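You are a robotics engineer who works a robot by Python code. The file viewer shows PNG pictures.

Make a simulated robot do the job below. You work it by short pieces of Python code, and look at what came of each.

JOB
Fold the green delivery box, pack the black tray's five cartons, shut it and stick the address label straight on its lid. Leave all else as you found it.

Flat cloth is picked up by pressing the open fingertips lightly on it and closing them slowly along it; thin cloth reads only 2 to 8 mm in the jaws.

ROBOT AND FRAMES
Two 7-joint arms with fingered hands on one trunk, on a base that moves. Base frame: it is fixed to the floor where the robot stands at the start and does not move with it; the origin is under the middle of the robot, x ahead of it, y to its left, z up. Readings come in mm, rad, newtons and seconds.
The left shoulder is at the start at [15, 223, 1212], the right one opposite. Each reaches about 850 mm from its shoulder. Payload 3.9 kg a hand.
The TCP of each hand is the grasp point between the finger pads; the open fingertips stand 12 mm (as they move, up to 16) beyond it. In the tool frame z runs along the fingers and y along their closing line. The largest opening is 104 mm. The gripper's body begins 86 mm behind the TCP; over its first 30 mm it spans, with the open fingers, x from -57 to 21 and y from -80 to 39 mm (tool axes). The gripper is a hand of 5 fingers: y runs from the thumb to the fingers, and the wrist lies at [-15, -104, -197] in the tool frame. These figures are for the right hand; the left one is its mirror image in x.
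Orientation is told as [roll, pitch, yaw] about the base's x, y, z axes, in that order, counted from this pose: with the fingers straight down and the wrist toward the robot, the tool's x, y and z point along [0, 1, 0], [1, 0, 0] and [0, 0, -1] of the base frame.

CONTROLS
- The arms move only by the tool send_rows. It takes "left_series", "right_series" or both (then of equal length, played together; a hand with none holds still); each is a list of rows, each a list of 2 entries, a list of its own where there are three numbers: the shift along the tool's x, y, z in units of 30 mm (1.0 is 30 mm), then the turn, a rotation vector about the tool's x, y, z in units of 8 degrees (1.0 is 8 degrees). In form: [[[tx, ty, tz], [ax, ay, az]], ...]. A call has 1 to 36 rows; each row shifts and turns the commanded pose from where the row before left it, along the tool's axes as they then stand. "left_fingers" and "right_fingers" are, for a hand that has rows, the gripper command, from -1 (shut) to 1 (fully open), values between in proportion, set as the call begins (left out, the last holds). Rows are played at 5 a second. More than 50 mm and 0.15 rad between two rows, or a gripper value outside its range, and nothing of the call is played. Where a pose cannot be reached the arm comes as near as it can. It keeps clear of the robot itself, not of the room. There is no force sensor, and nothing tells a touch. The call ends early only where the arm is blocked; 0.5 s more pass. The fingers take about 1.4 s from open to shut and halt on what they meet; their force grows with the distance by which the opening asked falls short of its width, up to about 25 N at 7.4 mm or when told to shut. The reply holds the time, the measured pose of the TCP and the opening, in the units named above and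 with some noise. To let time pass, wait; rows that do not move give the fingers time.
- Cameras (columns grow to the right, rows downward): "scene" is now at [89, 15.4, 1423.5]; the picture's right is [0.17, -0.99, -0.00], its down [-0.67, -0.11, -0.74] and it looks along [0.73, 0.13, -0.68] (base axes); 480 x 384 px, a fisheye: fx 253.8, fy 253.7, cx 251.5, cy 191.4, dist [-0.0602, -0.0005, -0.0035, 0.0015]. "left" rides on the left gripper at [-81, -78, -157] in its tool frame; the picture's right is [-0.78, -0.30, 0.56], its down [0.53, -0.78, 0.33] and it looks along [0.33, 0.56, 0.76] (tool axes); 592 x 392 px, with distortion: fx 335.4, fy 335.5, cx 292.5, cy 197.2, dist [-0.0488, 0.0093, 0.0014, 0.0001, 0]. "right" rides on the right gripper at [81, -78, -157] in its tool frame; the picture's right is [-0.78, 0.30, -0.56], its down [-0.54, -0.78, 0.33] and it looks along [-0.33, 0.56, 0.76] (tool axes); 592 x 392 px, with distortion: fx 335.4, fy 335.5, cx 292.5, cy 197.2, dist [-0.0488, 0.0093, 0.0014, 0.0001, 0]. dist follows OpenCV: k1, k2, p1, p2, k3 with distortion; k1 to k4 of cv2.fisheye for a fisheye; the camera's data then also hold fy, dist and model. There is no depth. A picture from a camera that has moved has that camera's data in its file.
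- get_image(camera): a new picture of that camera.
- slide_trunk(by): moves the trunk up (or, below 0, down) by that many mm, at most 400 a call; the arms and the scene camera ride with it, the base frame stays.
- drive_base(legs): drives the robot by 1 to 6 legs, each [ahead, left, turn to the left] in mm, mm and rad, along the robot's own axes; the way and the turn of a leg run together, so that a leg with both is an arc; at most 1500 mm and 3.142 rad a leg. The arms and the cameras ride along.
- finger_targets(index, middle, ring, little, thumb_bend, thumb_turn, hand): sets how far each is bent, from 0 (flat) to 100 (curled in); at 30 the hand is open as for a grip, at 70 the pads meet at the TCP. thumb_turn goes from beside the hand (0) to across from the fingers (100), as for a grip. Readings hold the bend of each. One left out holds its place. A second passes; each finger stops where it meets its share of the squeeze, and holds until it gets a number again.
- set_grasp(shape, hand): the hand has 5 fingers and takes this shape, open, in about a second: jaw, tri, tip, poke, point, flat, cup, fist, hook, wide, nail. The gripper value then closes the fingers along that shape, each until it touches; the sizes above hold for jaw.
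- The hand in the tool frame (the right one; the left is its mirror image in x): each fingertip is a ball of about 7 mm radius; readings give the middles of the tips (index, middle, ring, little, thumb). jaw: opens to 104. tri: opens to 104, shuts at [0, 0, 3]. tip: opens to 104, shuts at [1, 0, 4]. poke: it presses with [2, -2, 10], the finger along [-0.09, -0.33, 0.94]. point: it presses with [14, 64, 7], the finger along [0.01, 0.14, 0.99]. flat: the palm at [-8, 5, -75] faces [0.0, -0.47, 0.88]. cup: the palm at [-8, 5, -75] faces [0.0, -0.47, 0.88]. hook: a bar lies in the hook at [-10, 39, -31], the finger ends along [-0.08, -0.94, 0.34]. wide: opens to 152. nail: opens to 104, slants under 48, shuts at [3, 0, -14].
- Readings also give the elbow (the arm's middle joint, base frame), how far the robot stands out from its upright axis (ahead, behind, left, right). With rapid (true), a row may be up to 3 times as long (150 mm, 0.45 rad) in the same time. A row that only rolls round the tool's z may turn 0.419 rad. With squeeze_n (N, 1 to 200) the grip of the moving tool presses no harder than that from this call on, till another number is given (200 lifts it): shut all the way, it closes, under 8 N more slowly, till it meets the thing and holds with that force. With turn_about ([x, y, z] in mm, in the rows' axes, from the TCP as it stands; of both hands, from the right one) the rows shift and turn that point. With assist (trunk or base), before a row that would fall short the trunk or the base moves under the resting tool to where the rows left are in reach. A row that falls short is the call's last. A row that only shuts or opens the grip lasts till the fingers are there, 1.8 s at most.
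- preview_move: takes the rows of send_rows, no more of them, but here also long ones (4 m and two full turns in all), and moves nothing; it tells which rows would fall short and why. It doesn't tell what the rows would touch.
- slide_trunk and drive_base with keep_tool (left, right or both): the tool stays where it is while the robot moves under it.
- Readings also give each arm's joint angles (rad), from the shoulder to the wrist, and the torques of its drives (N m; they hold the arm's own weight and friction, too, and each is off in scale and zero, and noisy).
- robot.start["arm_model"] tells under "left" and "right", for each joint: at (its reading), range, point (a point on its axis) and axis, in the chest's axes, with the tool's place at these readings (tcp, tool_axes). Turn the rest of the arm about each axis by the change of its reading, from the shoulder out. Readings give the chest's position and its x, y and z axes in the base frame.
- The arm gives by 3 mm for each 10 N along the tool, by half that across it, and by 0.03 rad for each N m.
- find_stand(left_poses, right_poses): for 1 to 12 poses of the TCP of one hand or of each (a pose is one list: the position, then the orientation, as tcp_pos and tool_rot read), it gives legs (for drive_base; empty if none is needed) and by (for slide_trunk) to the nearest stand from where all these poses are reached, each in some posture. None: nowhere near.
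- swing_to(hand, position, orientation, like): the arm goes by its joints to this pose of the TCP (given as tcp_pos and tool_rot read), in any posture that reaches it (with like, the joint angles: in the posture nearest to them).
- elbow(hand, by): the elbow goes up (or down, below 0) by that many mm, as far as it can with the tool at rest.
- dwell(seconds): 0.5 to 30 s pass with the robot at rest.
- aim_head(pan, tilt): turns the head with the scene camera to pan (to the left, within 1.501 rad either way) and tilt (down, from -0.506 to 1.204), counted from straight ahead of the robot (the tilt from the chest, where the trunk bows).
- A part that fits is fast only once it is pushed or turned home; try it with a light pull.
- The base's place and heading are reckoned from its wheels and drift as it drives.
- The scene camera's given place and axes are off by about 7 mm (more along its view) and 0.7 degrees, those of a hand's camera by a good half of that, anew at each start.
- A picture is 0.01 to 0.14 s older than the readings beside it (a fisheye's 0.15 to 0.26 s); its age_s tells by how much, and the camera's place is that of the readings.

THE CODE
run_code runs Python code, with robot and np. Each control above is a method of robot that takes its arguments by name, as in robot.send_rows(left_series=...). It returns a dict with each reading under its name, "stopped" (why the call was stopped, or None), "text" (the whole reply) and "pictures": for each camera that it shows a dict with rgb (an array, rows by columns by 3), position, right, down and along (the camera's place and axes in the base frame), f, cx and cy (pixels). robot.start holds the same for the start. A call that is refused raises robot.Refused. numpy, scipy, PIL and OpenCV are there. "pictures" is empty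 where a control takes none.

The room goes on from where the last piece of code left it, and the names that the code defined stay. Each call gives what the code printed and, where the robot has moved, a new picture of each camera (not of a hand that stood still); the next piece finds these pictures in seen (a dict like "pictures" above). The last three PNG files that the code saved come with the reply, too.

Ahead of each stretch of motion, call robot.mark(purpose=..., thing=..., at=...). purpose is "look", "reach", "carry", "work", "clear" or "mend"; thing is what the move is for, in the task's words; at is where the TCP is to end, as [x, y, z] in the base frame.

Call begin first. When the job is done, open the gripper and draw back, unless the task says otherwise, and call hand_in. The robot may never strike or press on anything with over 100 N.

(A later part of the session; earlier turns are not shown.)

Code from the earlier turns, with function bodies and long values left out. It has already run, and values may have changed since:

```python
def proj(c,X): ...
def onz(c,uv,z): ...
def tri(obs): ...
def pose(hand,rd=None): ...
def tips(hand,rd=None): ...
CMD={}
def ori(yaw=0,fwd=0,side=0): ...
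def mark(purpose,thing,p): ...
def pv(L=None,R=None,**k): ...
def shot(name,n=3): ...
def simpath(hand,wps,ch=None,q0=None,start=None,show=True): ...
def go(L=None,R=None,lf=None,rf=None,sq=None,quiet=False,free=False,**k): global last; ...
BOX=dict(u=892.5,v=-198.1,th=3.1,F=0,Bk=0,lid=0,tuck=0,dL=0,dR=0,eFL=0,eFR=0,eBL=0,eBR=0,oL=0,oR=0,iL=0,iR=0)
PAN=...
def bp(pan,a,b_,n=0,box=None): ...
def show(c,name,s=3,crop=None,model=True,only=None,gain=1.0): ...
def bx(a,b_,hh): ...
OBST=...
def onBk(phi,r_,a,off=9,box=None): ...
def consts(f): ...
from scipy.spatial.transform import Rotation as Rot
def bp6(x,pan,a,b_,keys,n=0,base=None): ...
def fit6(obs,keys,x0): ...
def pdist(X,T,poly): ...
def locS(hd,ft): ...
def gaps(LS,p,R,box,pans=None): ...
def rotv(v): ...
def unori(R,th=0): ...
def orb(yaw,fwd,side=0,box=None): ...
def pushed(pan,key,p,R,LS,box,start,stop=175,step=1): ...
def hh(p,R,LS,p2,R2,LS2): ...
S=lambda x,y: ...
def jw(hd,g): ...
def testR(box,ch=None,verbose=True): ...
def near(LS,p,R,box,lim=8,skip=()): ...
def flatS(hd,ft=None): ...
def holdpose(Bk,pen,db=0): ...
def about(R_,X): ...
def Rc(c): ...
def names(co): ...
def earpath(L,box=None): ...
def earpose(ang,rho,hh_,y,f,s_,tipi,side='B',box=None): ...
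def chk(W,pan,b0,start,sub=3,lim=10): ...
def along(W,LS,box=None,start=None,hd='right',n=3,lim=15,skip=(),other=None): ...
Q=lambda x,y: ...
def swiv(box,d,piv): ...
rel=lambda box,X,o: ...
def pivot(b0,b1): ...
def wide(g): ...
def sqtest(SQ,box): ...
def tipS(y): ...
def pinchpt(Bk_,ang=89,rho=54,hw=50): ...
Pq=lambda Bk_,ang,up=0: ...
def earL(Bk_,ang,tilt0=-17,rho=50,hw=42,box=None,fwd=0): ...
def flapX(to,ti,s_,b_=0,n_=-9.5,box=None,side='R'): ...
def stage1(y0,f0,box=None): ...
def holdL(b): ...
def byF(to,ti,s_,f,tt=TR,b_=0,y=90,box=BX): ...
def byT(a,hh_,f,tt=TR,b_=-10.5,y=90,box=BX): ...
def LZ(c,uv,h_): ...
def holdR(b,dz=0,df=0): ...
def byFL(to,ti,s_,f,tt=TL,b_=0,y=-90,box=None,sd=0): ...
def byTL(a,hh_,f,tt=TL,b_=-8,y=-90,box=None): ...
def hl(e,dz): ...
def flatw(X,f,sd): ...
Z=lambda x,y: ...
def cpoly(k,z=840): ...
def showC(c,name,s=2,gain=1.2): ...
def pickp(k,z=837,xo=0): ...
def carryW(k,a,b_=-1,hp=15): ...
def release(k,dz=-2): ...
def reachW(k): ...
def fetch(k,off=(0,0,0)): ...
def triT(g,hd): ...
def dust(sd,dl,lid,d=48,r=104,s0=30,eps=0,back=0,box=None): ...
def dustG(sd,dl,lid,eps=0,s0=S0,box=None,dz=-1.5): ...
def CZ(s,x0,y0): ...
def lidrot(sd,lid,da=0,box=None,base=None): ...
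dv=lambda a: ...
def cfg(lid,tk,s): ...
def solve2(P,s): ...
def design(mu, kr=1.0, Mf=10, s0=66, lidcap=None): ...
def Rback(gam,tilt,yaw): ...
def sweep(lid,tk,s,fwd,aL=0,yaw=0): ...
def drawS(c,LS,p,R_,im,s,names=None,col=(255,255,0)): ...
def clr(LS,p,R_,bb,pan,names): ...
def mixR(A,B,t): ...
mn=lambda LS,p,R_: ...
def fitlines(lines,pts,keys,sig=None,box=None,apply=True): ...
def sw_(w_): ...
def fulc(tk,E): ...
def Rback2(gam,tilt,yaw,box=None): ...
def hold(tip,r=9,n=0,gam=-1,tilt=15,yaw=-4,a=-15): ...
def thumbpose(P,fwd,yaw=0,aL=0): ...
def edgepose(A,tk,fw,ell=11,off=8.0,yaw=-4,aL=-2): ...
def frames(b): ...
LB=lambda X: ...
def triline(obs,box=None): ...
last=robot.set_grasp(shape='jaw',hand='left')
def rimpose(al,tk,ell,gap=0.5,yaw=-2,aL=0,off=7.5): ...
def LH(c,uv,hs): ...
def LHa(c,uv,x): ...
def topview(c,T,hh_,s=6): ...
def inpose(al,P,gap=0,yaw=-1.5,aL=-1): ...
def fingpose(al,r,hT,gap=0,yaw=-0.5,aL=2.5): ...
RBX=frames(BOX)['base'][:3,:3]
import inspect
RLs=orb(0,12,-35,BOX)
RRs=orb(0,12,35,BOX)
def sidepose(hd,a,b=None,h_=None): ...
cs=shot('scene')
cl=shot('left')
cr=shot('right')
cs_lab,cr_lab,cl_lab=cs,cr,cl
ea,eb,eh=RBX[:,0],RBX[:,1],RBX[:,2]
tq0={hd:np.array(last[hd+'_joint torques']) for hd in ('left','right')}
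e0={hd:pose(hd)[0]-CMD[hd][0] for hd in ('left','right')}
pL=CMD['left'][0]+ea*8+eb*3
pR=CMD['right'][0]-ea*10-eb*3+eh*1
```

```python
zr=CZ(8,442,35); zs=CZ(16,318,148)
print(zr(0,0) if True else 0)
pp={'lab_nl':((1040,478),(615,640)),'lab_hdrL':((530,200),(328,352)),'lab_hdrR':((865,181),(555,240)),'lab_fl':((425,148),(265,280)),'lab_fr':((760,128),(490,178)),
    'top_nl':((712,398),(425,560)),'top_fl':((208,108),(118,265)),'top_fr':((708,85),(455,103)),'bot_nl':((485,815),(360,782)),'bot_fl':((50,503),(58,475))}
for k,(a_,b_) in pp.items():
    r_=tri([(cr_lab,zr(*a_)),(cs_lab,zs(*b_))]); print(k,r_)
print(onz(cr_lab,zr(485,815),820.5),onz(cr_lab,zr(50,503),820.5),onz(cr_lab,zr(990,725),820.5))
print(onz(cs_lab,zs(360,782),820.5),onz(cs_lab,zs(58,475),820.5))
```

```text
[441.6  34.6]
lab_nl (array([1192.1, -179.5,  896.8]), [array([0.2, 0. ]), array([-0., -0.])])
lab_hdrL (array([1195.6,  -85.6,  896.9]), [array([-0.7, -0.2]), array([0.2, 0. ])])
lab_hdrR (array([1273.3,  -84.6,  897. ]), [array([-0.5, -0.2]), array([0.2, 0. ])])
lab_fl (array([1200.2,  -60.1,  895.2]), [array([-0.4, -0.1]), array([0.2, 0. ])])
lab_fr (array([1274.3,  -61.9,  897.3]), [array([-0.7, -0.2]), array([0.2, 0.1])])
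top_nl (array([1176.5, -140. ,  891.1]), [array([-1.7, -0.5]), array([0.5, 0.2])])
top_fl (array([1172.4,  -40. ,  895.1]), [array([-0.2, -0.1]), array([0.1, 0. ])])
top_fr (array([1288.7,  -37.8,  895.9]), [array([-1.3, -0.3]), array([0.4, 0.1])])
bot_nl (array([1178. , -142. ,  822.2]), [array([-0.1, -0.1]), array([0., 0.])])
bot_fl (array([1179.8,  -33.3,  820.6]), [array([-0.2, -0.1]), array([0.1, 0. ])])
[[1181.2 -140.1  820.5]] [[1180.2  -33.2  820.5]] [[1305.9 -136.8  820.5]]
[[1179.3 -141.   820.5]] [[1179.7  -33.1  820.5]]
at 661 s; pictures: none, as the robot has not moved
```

```python
OBST['dispenser']=((1176,-142,815),(1300,-33,896)); OBST['label']=((1190,-181,894),(1276,-58,898))
up=np.array([0,0,130.])
print(last['trunk travel left (down, up)'])
print('right pick/place with trunk -130')
simpath('right',[(np.array([1100,-260,900.])+up,ori(-10,60,0)),(np.array([1228,-168,897.])+up,ori(-22,78,0)),(np.array([1190,-230,960.])+up,ori(-22,78,0)),(np.array([875,-170,935.])+up,ori(-22,62,0))])
# tilt path
B0=dict(BOX)
cLb=LB(CMD['left'][0]); cRb=LB(CMD['right'][0])   # commanded TCPs in box frame
tipL=LB(tips('left')[0]); tipR=LB(tips('right')[0]); piv=(tipL+tipR)/2
print(piv)
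def Rzd(d): return Rot.from_euler('z',d,degrees=True).as_matrix()
def tiltpose(u,v,th,tl):
    r0=np.array([piv[1]-77.5,piv[2]]); c_,s_=np.cos(np.radians(tl)),np.sin(np.radians(tl))
    r1=np.array([r0[0]*c_+r0[1]*s_,-r0[0]*s_+r0[1]*c_]); d=np.array([0,*(r1-r0)])
    Rb=Rzd(th); dR_=Rzd(th-B0['th']); o=np.array([u,v,bx(0,0,0)[2]])
    return (o+Rb@(cLb+d),dR_@RLs),(o+Rb@(cRb+d),dR_@RRs)
print(tiltpose(B0['u'],B0['v'],B0['th'],0)[0][0],CMD['left'][0])
seq=[(772,-147,-35,5),(800,-136,-24,9),(835,-126,-10,12),(860,-120,0,18),(860,-120,0,28),(860,-120,0,37),(860,-120,0,46)]
WL=[tiltpose(*s_)[0] for s_ in seq]; WR=[tiltpose(*s_)[1] for s_ in seq]
simpath('left',WL); simpath('right',WR)
```

```text
[-386.0, 5.0]
right pick/place with trunk -130
right [1100. -260. 1030.] err 0/0 worst 0 elbow [1107. -705. 1241.] wrist [1076. -482. 1038.] q [1.38, 1.31, -2.17, 1.9, 1.71, 0.91, -0.38]
right [1228. -168. 1027.] err 0/0 worst 0 elbow [1099. -576. 1182.] wrist [1161. -373.  966.] q [1.2, 0.88, -2.06, 1.16, 1.82, 1.25, -0.13]
right [1190. -230. 1090.] err 0/0 worst 0 elbow [1112. -662. 1229.] wrist [1123. -435. 1029.] q [1.33, 1.17, -2.08, 1.64, 1.8, 1.21, -0.34]
right [ 875. -170. 1065.] err 0/0 worst 0 elbow [1067. -502. 1160.] wrist [ 805. -383. 1065.] q [1.18, 0.63, -1.96, 2.19, 2.36, 1.63, -1.3]
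[ -1.2 -53.4  55.5]
[ 626.2 -124.4  874.9] [ 626.2 -124.4  874.9]
left [ 632.9 -118.9  886.1] err 0/0 worst 0 elbow [ 178. -224. 1122.] wrist [ 453. -157. 1014.] q [0.28, 1.12, -0.97, 2.03, 0.18, -0.29, 1.47]
left [ 660.1 -130.4  894.7] err 0/0 worst 0 elbow [ 196. -255. 1070.] wrist [ 491. -202. 1023.] q [0.11, 0.94, -0.8, 2.14, -0.02, -0.61, 1.58]
left [ 698.6 -150.4  900.9] err 0/0 worst 0 elbow [ 252. -299. 1002.] wrist [ 552. -261. 1029.] q [0.04, 0.64, -0.78, 2.19, -0.28, -0.98, 1.63]
left [ 729.9 -158.5  912.6] err 0/0 worst 0 elbow [ 313. -328.  967.] wrist [ 604. -293. 1041.] q [0.06, 0.42, -0.82, 2.17, -0.47, -1.22, 1.64]
left [ 729.9 -140.7  929.9] err 0/0 worst 0 elbow [ 317. -312.  971.] wrist [ 604. -275. 1058.] q [0.11, 0.43, -0.78, 2.19, -0.39, -1.25, 1.61]
left [ 729.9 -122.3  942.5] err 0/0 worst 0 elbow [ 320. -298.  975.] wrist [ 604. -257. 1071.] q [0.15, 0.44, -0.75, 2.19, -0.32, -1.26, 1.58]
left [ 729.9 -102.2  952.1] err 0/0 worst 0 elbow [ 322. -284.  980.] wrist [ 604. -236. 1080.] q [0.2, 0.46, -0.72, 2.17, -0.25, -1.26, 1.56]
right [ 843.  -272.9  885.1] err 0/0 worst 0 elbow [1096. -579. 1171.] wrist [ 869. -455. 1013.] q [1.16, 0.87, -2.17, 2.19, 2.65, 1.0, -0.58]
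right [ 895.8 -241.5  893.7] err 0/0 worst 0 elbow [1108. -598. 1209.] wrist [ 956. -415. 1022.] q [1.31, 0.97, -2.17, 2.01, 2.58, 0.52, -0.52]
right [ 954.2 -201.1  899.9] err 0/0 worst 0 elbow [1101. -617. 1173.] wrist [1054. -355. 1028.] q [1.05, 0.99, -1.65, 1.65, 2.26, -0.14, -0.41]
right [ 990.4 -164.1  911.6] err 0/0 worst 0 elbow [1086. -581. 1145.] wrist [1116. -298. 1040.] q [0.98, 0.85, -1.37, 1.31, 2.34, -0.58, -0.64]
right [ 990.4 -146.3  928.9] err 0/0 worst 0 elbow [1087. -566. 1153.] wrist [1116. -280. 1057.] q [1.03, 0.82, -1.39, 1.29, 2.32, -0.59, -0.59]
right [ 990.4 -127.9  941.5] err 0/0 worst 0 elbow [1084. -550. 1158.] wrist [1116. -262. 1070.] q [1.08, 0.78, -1.4, 1.24, 2.31, -0.61, -0.55]
right [ 990.4 -107.8  951.1] err 0/0 worst 0 elbow [1080. -531. 1161.] wrist [1116. -242. 1079.] q [1.11, 0.72, -1.4, 1.18, 2.31, -0.64, -0.53]
at 661 s; pictures: none, as the robot has not moved
```

```python
cLb=cLb+np.array([0.7,0,0]); cRb=cRb-np.array([0.7,0,0])
seq=[(772,-147,-35,5),(806,-137,-24,9),(850,-129,-10,12),(885,-125,0,18),(885,-125,0,28),(885,-125,0,37),(885,-125,0,46)]
WL=[tiltpose(*s_)[0] for s_ in seq]; WR=[tiltpose(*s_)[1] for s_ in seq]
print(pv(L=WL,R=WR,v=14,w=4))
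mark('mend','green delivery box',WR[-1][0])
go(L=WL,R=WR,v=14,w=4)
print(np.linalg.norm(tips('left')[0]-tips('right')[0]),tips('left')[0],tips('right')[0])
```

```text
22 rows: ['every row is in reach']
every row is in reach
left fingertips at the last pose, as now bent (base frame): [[757.0, 123.0, 955.0], [743.0, 122.0, 946.0], [728.0, 120.0, 941.0], [709.0, 116.0, 942.0], [759.0, 96.0, 947.0]]
right fingertips at the last pose, as now bent (base frame): [[996.0, 188.0, 955.0], [1007.0, 197.0, 945.0], [1060.0, 183.0, 979.0], [1073.0, 186.0, 978.0], [1008.0, 168.0, 945.0]]
left at [ 752.3 -106.1  952.1] err [-3.3  1.1 -0. ] rot err [0.  0.5 0.2] w 13.0 elbow [ 345.  -275.6  978.7] tq [9.83, -0.06, 1.99, 5.83, -0.27, 2.21, 0.11]
right at [1023.1 -112.7  950.1] err [ 8.4  0.1 -1. ] rot err [ 0.1  0.3 -0.8] w 13.4 elbow [1079.9 -534.4 1157.7] tq [21.87, -1.85, 7.83, 5.64, 1.66, -0.8, 0.23]
255.37025701633885 [758.7 -92.1 955.3] [1014.   -99.3  954.9]
at 666 s; pictures: scene, right, left
```

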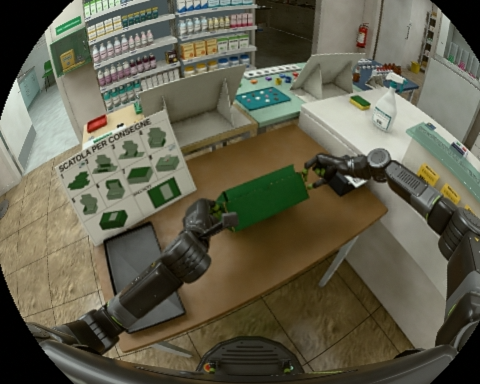

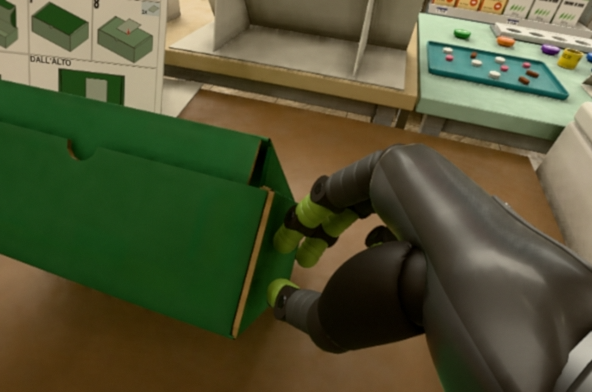

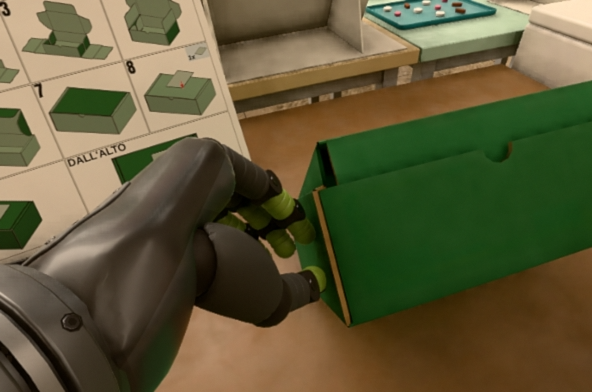

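```python
cs=shot('scene'); cl=shot('left'); cr=shot('right')
BOX.update(u=886,v=-124,th=-1,rear=46)
show(cl,'/tmp/l.png',s=2,model=True,gain=1.8)
show(cr,'/tmp/r.png',s=2,model=True,gain=1.8)
show(cs,'/tmp/s.png',s=6,crop=(190,140,350,250),model=True,gain=1.4)
```

```text
at 666 s; pictures: l.png, r.png, s.png
```

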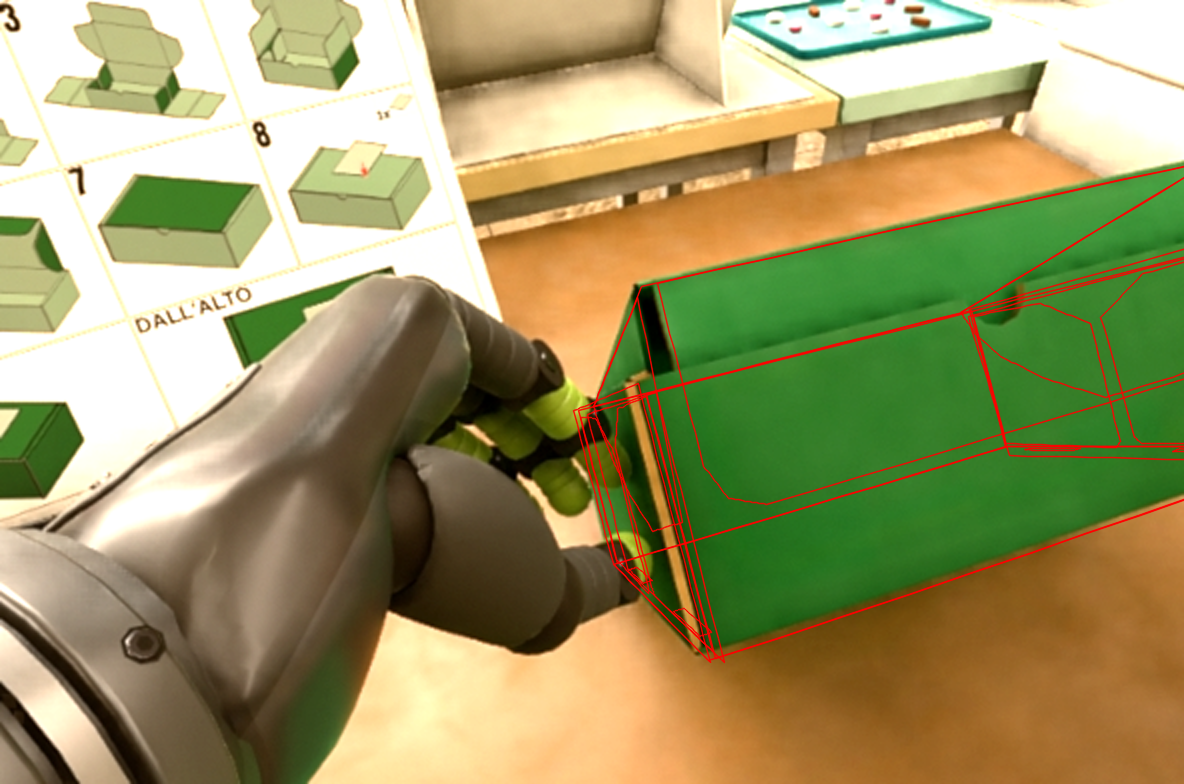

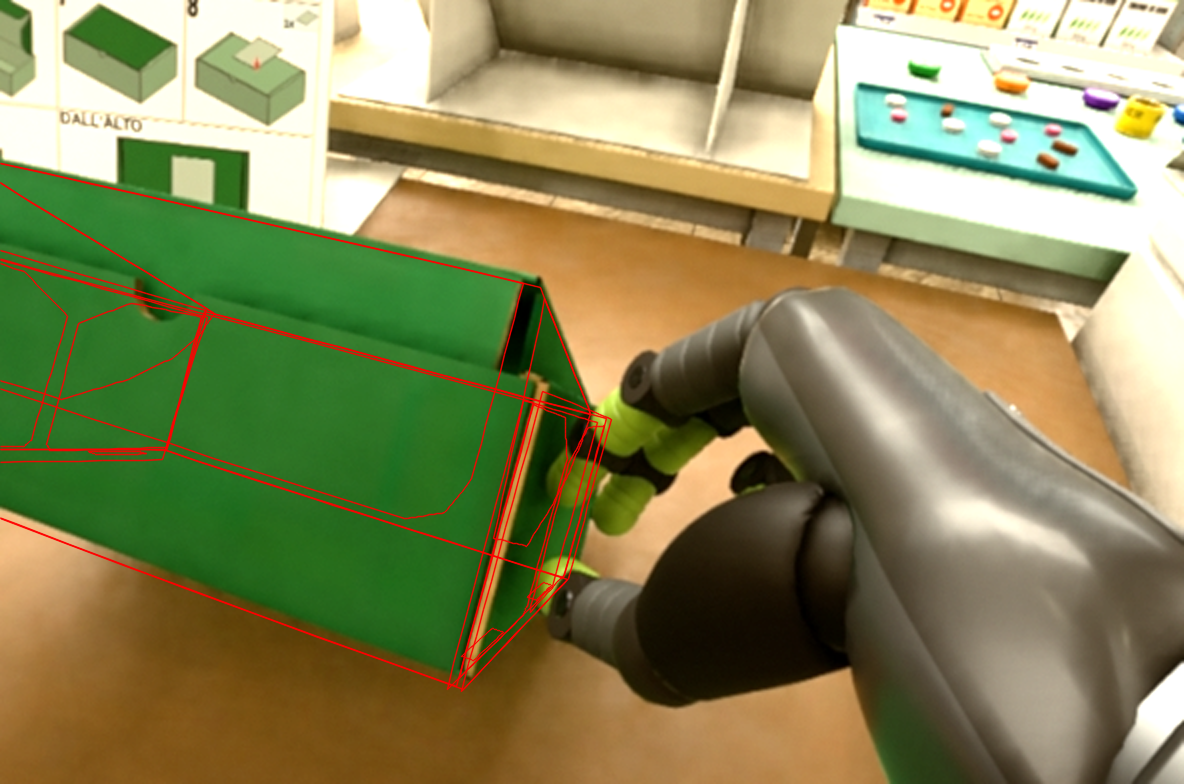

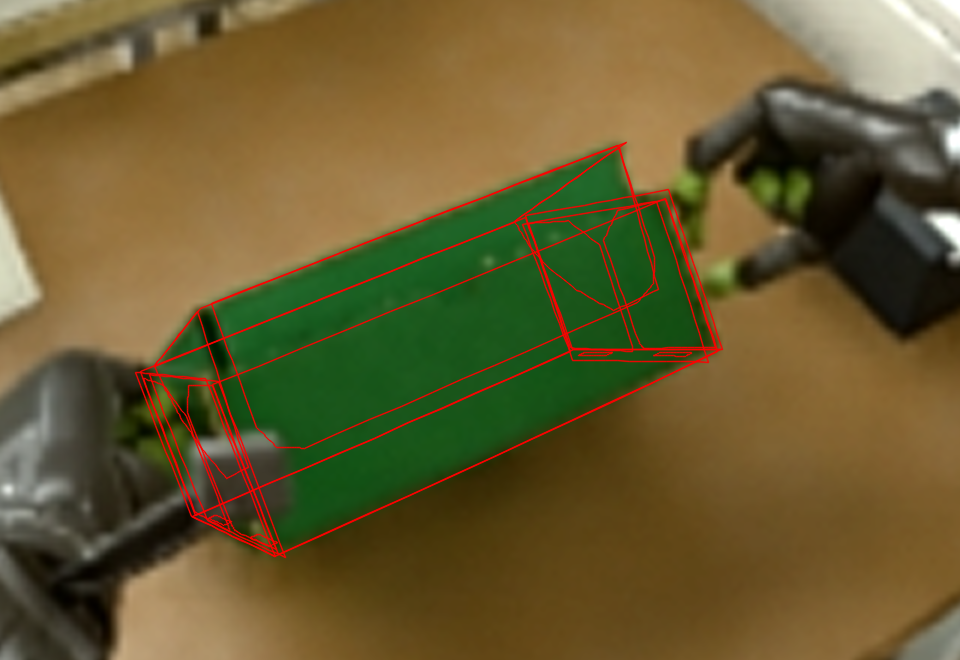

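```python
seq=[(885,-125,0,36),(885,-125,0,25),(885,-125,0,14),(885,-125,0,5),(885,-125,0,0)]
WL=[tiltpose(*s_)[0] for s_ in seq]; WR=[tiltpose(*s_)[1] for s_ in seq]
mark('mend','green delivery box',WR[-1][0])
go(L=WL,R=WR,v=15,w=4)
print(np.linalg.norm(tips('left')[0]-tips('right')[0]),tips('left')[0],tips('right')[0])
BOX.update(rear=0)
cs=shot('scene'); cl=shot('left'); cr=shot('right')
show(cl,'/tmp/l.png',s=2,model=True,gain=1.6)
show(cr,'/tmp/r.png',s=2,model=True,gain=1.6)
show(cs,'/tmp/s.png',s=6,crop=(190,160,350,270),model=True,gain=1.4)
```

```text
left at [ 750.8 -190.1  932.4] err [-4.8 -3.   2.2] rot err [0.2 0.2 0.2] w 12.6 elbow [ 338.  -324.4  963.6] tq [6.43, -0.18, 0.93, 5.21, -0.22, 1.61, 0.07]
right at [1022.6 -189.8  930.1] err [7.9 2.9 0.9] rot err [ 0.4  0.  -0.8] w 12.9 elbow [1095.4 -608.  1158.4] tq [16.35, 0.64, 6.6, 5.0, 0.9, -0.69, 0.03]
256.28977886652 [ 757.2 -176.   935.7] [1013.5 -176.3  934.9]
at 669 s; pictures: scene, right, left, l.png, r.png, s.png
```

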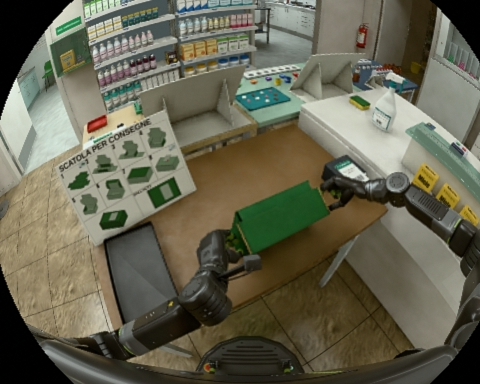

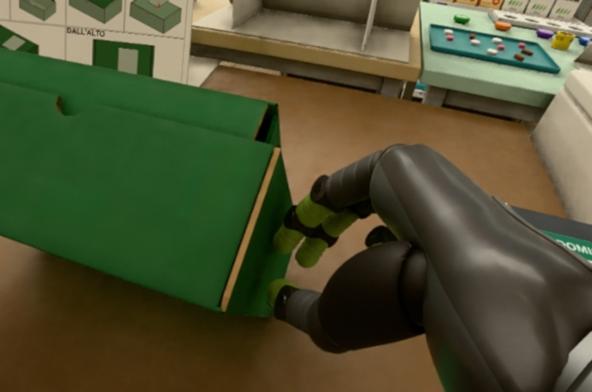

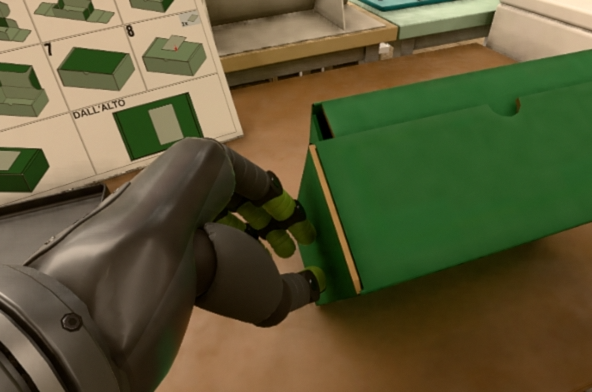

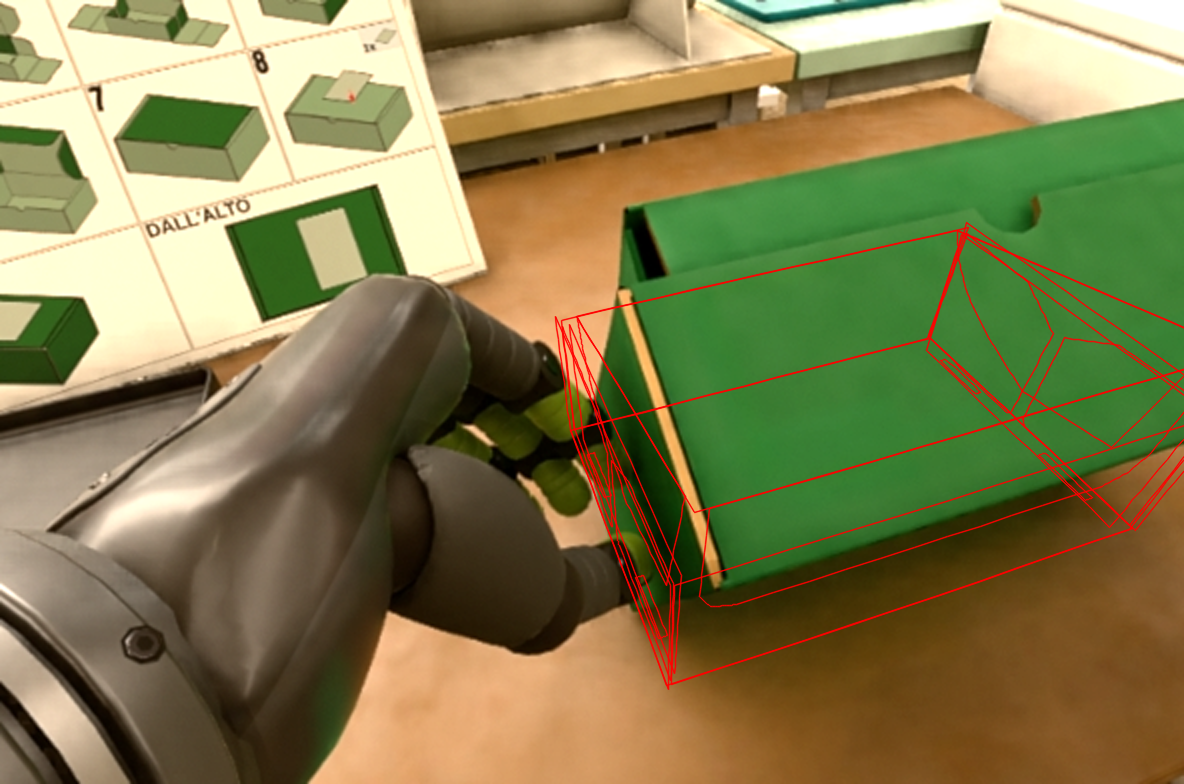

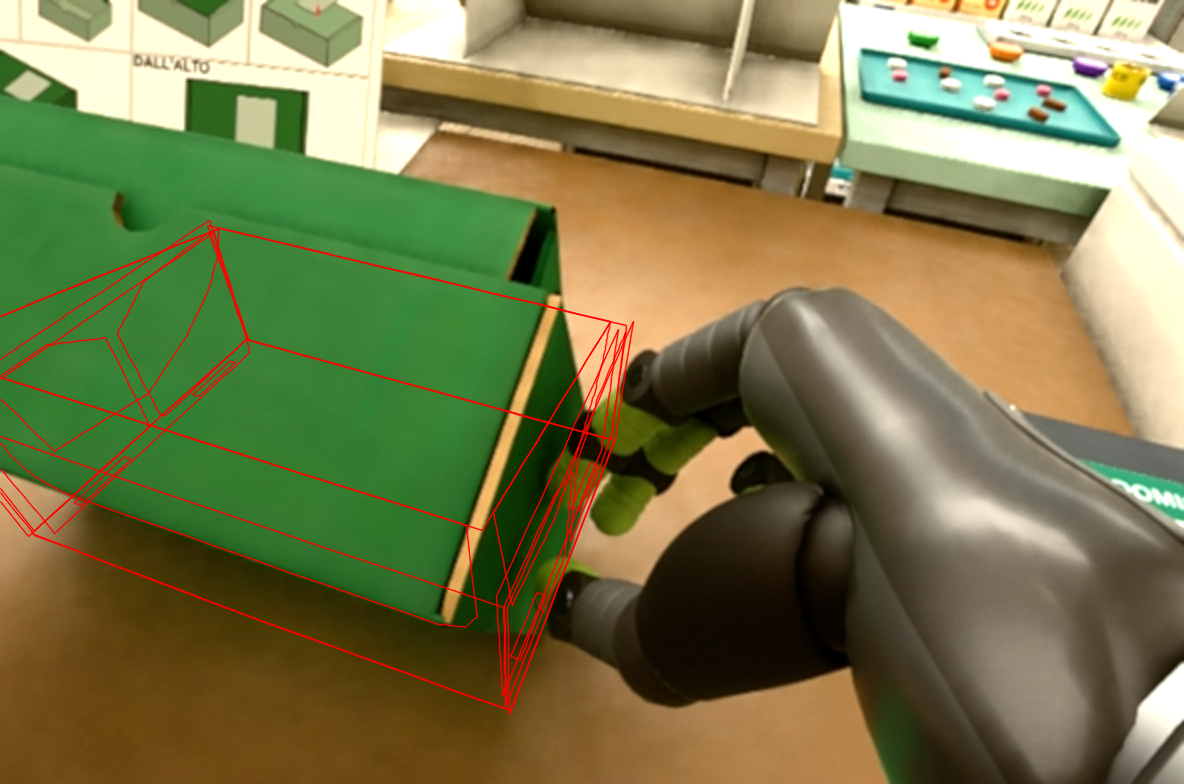

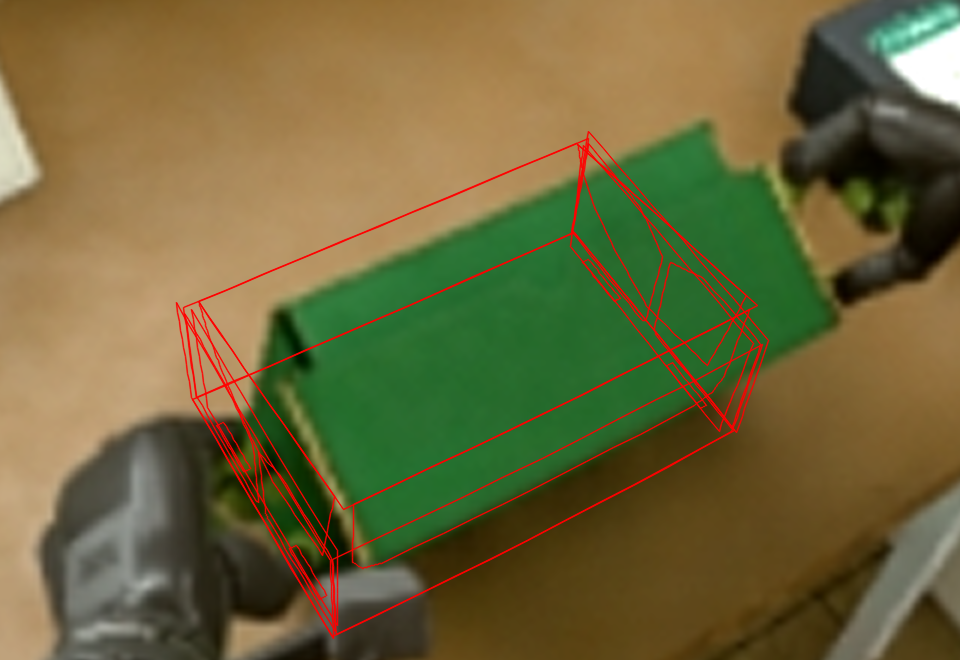

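```python
for k in ('F','oL','oR','lid','tuck'): print(k,np.round(np.array(PAN[k]).min(0)),np.round(np.array(PAN[k]).max(0)))
BOX.update(rear=0)
for k,pt in (('oL',(-76,0)),('oL',(-76,78)),('oL',(76,78)),('oR',(-76,0)),('oR',(76,78)),('lid',(-107,148)),('lid',(107,148))):
    print(k,pt,np.round(RBX.T@np.zeros(3)+Rzd(-BOX['th'])@(bp(k,*pt)-bx(0,0,0)),1))
print(Q(1184,784))
```

```text
F [-114. -152.] [114. -76.]
oL [-196.  -77.] [-116.   77.]
oR [116. -77.] [196.  77.]
lid [-107.  155.] [107. 303.]
tuck [-102  303] [102 374]
oL (-76, 0) [-116.5    0.   -40.5]
oL (-76, 78) [-116.5   78.   -40.5]
oL (76, 78) [-116.5   78.  -192.5]
oR (-76, 0) [ 116.5   -0.  -192.5]
oR (76, 78) [116.5  78.  -40.5]
lid (-107, 148) [-107.    80.5   77.7]
lid (107, 148) [107.   80.5  77.7]
(591.75, 391.75)
at 669 s; pictures: none, as the robot has not moved
```

```python
zs=CZ(6,190,160)
pts=[(cl,'oL',(-116.5,-77,0),Q(716,587)),(cl,'oL',(-196,-77,0),Q(625,291)),(cl,'lid',(-107,303,0),Q(629,210)),
     (cr,'oR',(116.5,-77,0),Q(449,623)),(cr,'oR',(196,-77,0),Q(554,296)),(cr,'lid',(107,303,0),Q(553,209)),
     (cs,'oL',(-116.5,-77,0),zs(366,566)),(cs,'oL',(-196,-77,0),zs(285,380)),(cs,'oR',(116.5,-77,0),zs(838,315)),(cs,'oR',(196,-77,0),zs(765,167)),
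     (cs,'lid',(-107,303,0),zs(279,309)),(cs,'lid',(107,303,0),zs(707,122))]
BOX.update(u=886,v=-175,th=0,rear=35)
print(fitlines([],pts,['u','v','th','rear','lid']))
print(BOX)
show(cl,'/tmp/l.png',s=2,model=True,gain=1.6)
show(cr,'/tmp/r.png',s=2,model=True,gain=1.6)
```

```text
{'u': 883.7, 'v': -221.9, 'th': -1.5, 'rear': 54.7, 'lid': 78.7} res [-0.9  1.4  0.3 -0.9  1.4 -0.1 -0.2  0.2  0.9 -1.3 -0.6 -0.9 -0.6  0.  -0.6 -0.6 -1.1  2.5 -0.1 -0.7 -0.4  0.   2.4 -0.1]
{'u': 883.7111035761469, 'v': -221.85333071070337, 'th': -1.4596884593347592, 'rear': 54.701346705852174, 'lid': 78.71102389482127}
{'u': 883.7111035761469, 'v': -221.85333071070337, 'th': -1.4596884593347592, 'F': 90.2, 'Bk': 91.7, 'lid': 78.71102389482127, 'tuck': 103, 'dL': 89, 'dR': 89, 'eFL': 90, 'eFR': 90, 'eBL': 90, 'eBR': 90, 'oL': 90, 'oR': 90, 'iL': 180, 'iR': 180, 'roll': 0, 'tip': 0, 'rear': 54.701346705852174}
at 669 s; pictures: l.png, r.png
```

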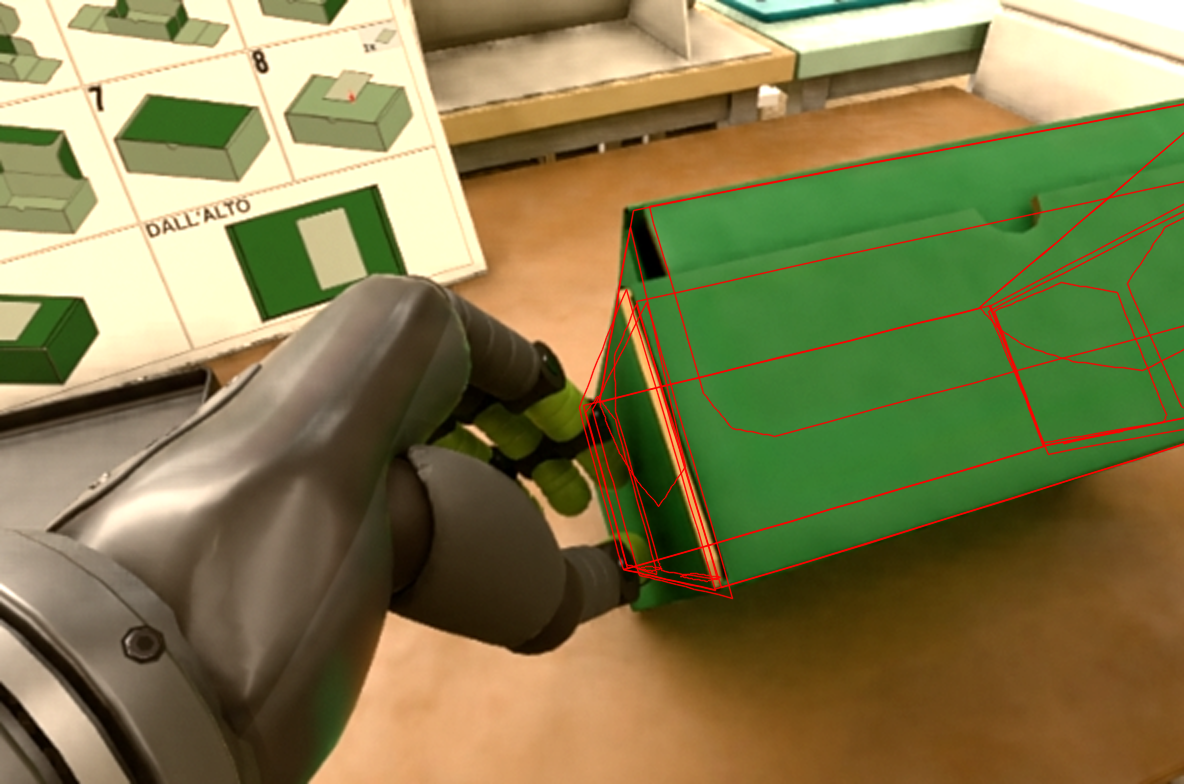

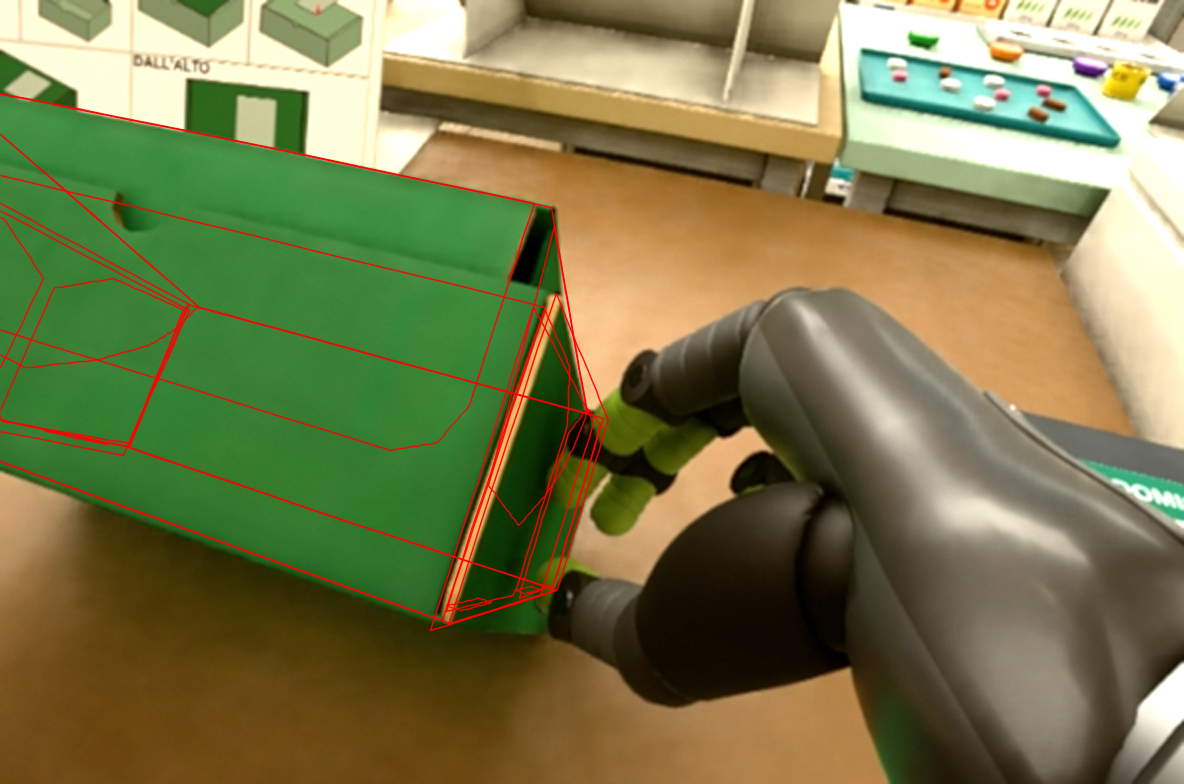

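```python
from scipy.optimize import least_squares
obs=[(cl,(-118,-77,-1),Q(716,587)),(cl,(-118,-77,81),Q(625,291)),(cr,(118,-77,-1),Q(449,623)),(cr,(118,-77,81),Q(554,296)),
     (cs,(-118,-77,-1),zs(366,566)),(cs,(-118,-77,81),zs(285,380)),(cs,(118,-77,-1),zs(838,315)),(cs,(118,-77,81),zs(765,167)),
     (cl,(-118,77,-1),Q(637,611)),(cr,(118,77,-1),Q(537,633))]
def Tb(x): return Rzd(x[3])@Rot.from_euler('x',-x[4],degrees=True).as_matrix()@Rot.from_euler('y',x[5],degrees=True).as_matrix()
def res_(x):
    R_=Tb(x); return np.concatenate([np.ravel(proj(c,x[:3]+R_@(np.array(P)-[0,77,-1])))-np.array(uv) for c,P,uv in obs])
s_=least_squares(res_,[884,-150,821,0,55,0]); xb=s_.x; print(np.round(xb,1),np.round(s_.fun,1))
for hd in ('left','right'):
    print(hd,np.round([Tb(xb).T@(t-xb[:3])+[0,77,-1] for t in tips(hd)],1))
print(bx(0,77.5,-1.5))
```

```text
[ 884.1 -163.4  817.1   -0.7   61.9    0.6] [ 0.2  2.9 -4.6 -1.7 -1.   1.7  6.1 -1.3 -0.3  0.5 -1.9 -1.1  0.4  2.  -0.9 -1.3 -2.8  1.2  2.6  0.7]
left [[-127.2  -34.2   41.1]
 [-140.5  -24.7   36.4]
 [-155.6  -19.2   35.2]
 [-174.9  -20.5   37.8]
 [-130.2  -39.9   12.1]]
right [[129.  -32.3  45.8]
 [143.6 -22.2  43.8]
 [191.2 -65.5  33.2]
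 [203.4 -65.4  33.2]
 [137.  -35.6  17.9]]
[ 885.7 -144.4  820.5]
at 669 s; pictures: none, as the robot has not moved
```

```python
p0=np.array([-176,114.5]); 
arc=[(70,0),(58,0),(46,0),(37,10),(30,50),(26,95),(21.3,112)]
pts2=[np.array([-160+sl-116*np.cos(np.radians(f)),116*np.sin(np.radians(f))]) for f,sl in arc]
(pLc,RLc),(pRc,RRc)=CMD['left'],CMD['right']
WL=[(pLc+np.r_[0,x-p0],RLc) for x in pts2]; WR=[(pRc+np.r_[0,x-p0],RRc) for x in pts2]
print(np.round(pts2))
print(pv(L=WL,R=WR,v=14,w=4))
simpath('left',WL); simpath('right',WR)
print(last['stands out'])
```

```text
[[-200.  109.]
 [-221.   98.]
 [-241.   83.]
 [-243.   70.]
 [-210.   58.]
 [-169.   51.]
 [-156.   42.]]
14 rows: ['every row is in reach']
every row is in reach
left fingertips at the last pose, as now bent (base frame): [[773.0, 66.0, 862.0], [760.0, 64.0, 852.0], [744.0, 62.0, 847.0], [725.0, 58.0, 848.0], [776.0, 39.0, 853.0]]
right fingertips at the last pose, as now bent (base frame): [[1010.0, 134.0, 861.0], [1024.0, 140.0, 851.0], [1077.0, 126.0, 885.0], [1090.0, 129.0, 884.0], [1025.0, 111.0, 851.0]]
left [ 755.6 -210.8  924.7] err 0/0 worst 0 elbow [ 342. -338.  958.] wrist [ 630. -345. 1053.] q [0.08, 0.33, -0.98, 2.19, -0.59, -1.36, 1.68]
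left [ 755.6 -232.6  914.1] err 0/0 worst 0 elbow [ 340. -353.  956.] wrist [ 630. -367. 1042.] q [0.04, 0.31, -1.02, 2.18, -0.67, -1.36, 1.71]
left [ 755.6 -251.7  899.1] err 0/0 worst 0 elbow [ 337. -366.  954.] wrist [ 630. -386. 1027.] q [0.0, 0.3, -1.06, 2.15, -0.74, -1.34, 1.76]
left [ 755.6 -253.7  885.5] err 0/0 worst 0 elbow [ 334. -368.  954.] wrist [ 630. -388. 1013.] q [-0.01, 0.3, -1.07, 2.11, -0.76, -1.31, 1.79]
left [ 755.6 -221.6  873.7] err 0/0 worst 0 elbow [ 330. -350.  958.] wrist [ 630. -356. 1002.] q [0.03, 0.34, -1.02, 2.06, -0.68, -1.25, 1.81]
left [ 755.6 -180.4  866.5] err 0/0 worst 0 elbow [ 329. -326.  964.] wrist [ 630. -314.  994.] q [0.09, 0.38, -0.96, 2.0, -0.59, -1.18, 1.81]
left [ 755.6 -167.2  857.8] err 0/0 worst 0 elbow [ 328. -320.  966.] wrist [ 630. -301.  986.] q [0.11, 0.39, -0.95, 1.96, -0.57, -1.14, 1.83]
right [1014.7 -216.4  923.7] err 0/0 worst 0 elbow [1097. -631. 1157.] wrist [1140. -350. 1052.] q [0.91, 1.0, -1.3, 1.43, 2.37, -0.62, -0.68]
right [1014.7 -238.2  913.1] err 0/0 worst 0 elbow [1096. -649. 1157.] wrist [1140. -372. 1041.] q [0.85, 1.04, -1.28, 1.46, 2.4, -0.61, -0.73]
right [1014.7 -257.3  898.1] err 0/0 worst 0 elbow [1094. -663. 1153.] wrist [1140. -391. 1026.] q [0.79, 1.07, -1.26, 1.48, 2.44, -0.6, -0.8]
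right [1014.7 -259.3  884.5] err 0/0 worst 0 elbow [1091. -661. 1146.] wrist [1140. -393. 1012.] q [0.76, 1.05, -1.24, 1.45, 2.46, -0.6, -0.85]
right [1014.7 -227.2  872.7] err 0/0 worst 0 elbow [1085. -629. 1131.] wrist [1140. -361. 1001.] q [0.8, 0.95, -1.26, 1.33, 2.43, -0.63, -0.84]
right [1014.7 -186.   865.5] err 0/0 worst 0 elbow [1076. -588. 1119.] wrist [1140. -320.  993.] q [0.85, 0.82, -1.27, 1.17, 2.41, -0.66, -0.83]
right [1014.7 -172.8  856.8] err 0/0 worst 0 elbow [1069. -573. 1112.] wrist [1140. -307.  985.] q [0.86, 0.76, -1.27, 1.09, 2.42, -0.68, -0.86]
[573.0, 305.0, 393.0, 548.0]
at 669 s; pictures: scene
```

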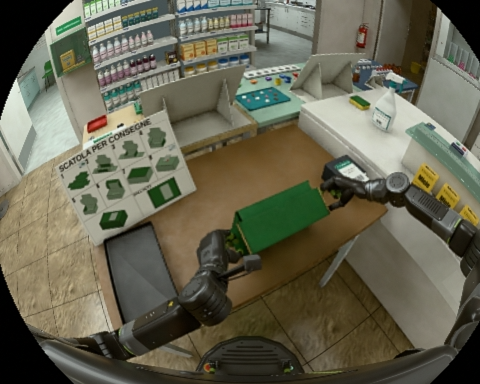

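```python
mark('mend','green delivery box',WR[-1][0])
go(L=WL,R=WR,v=12,w=4)
print(np.linalg.norm(tips('left')[0]-tips('right')[0]),tips('left')[0],tips('right')[0])
BOX.update(rear=0,u=885,v=-125,th=-1)
cs=shot('scene'); cl=shot('left'); cr=shot('right')
show(cl,'/tmp/l.png',s=2,model=True,gain=1.6)
show(cr,'/tmp/r.png',s=2,model=True,gain=1.6)
show(cs,'/tmp/s.png',s=6,crop=(190,160,350,270),model=True,gain=1.4)
```

```text
left at [ 750.6 -167.8  861.2] err [-5.  -0.6  3.4] rot err [0.2 0.3 0.1] w 12.6 elbow [ 325.2 -322.   965.5] tq [7.29, -0.47, 1.54, 5.13, -0.54, 1.26, 0.01]
right at [1020.6 -172.8  857. ] err [5.9 0.  0.2] rot err [ 0.3  0.1 -0.6] w 13.8 elbow [1069.6 -571.9 1114.3] tq [17.17, 1.9, 6.26, 4.92, 0.79, -0.59, 0.0]
253.1993593099187 [ 758.1 -154.4  863.9] [1011.2 -159.8  861.3]
at 673 s; pictures: scene, right, left, l.png, r.png, s.png
```

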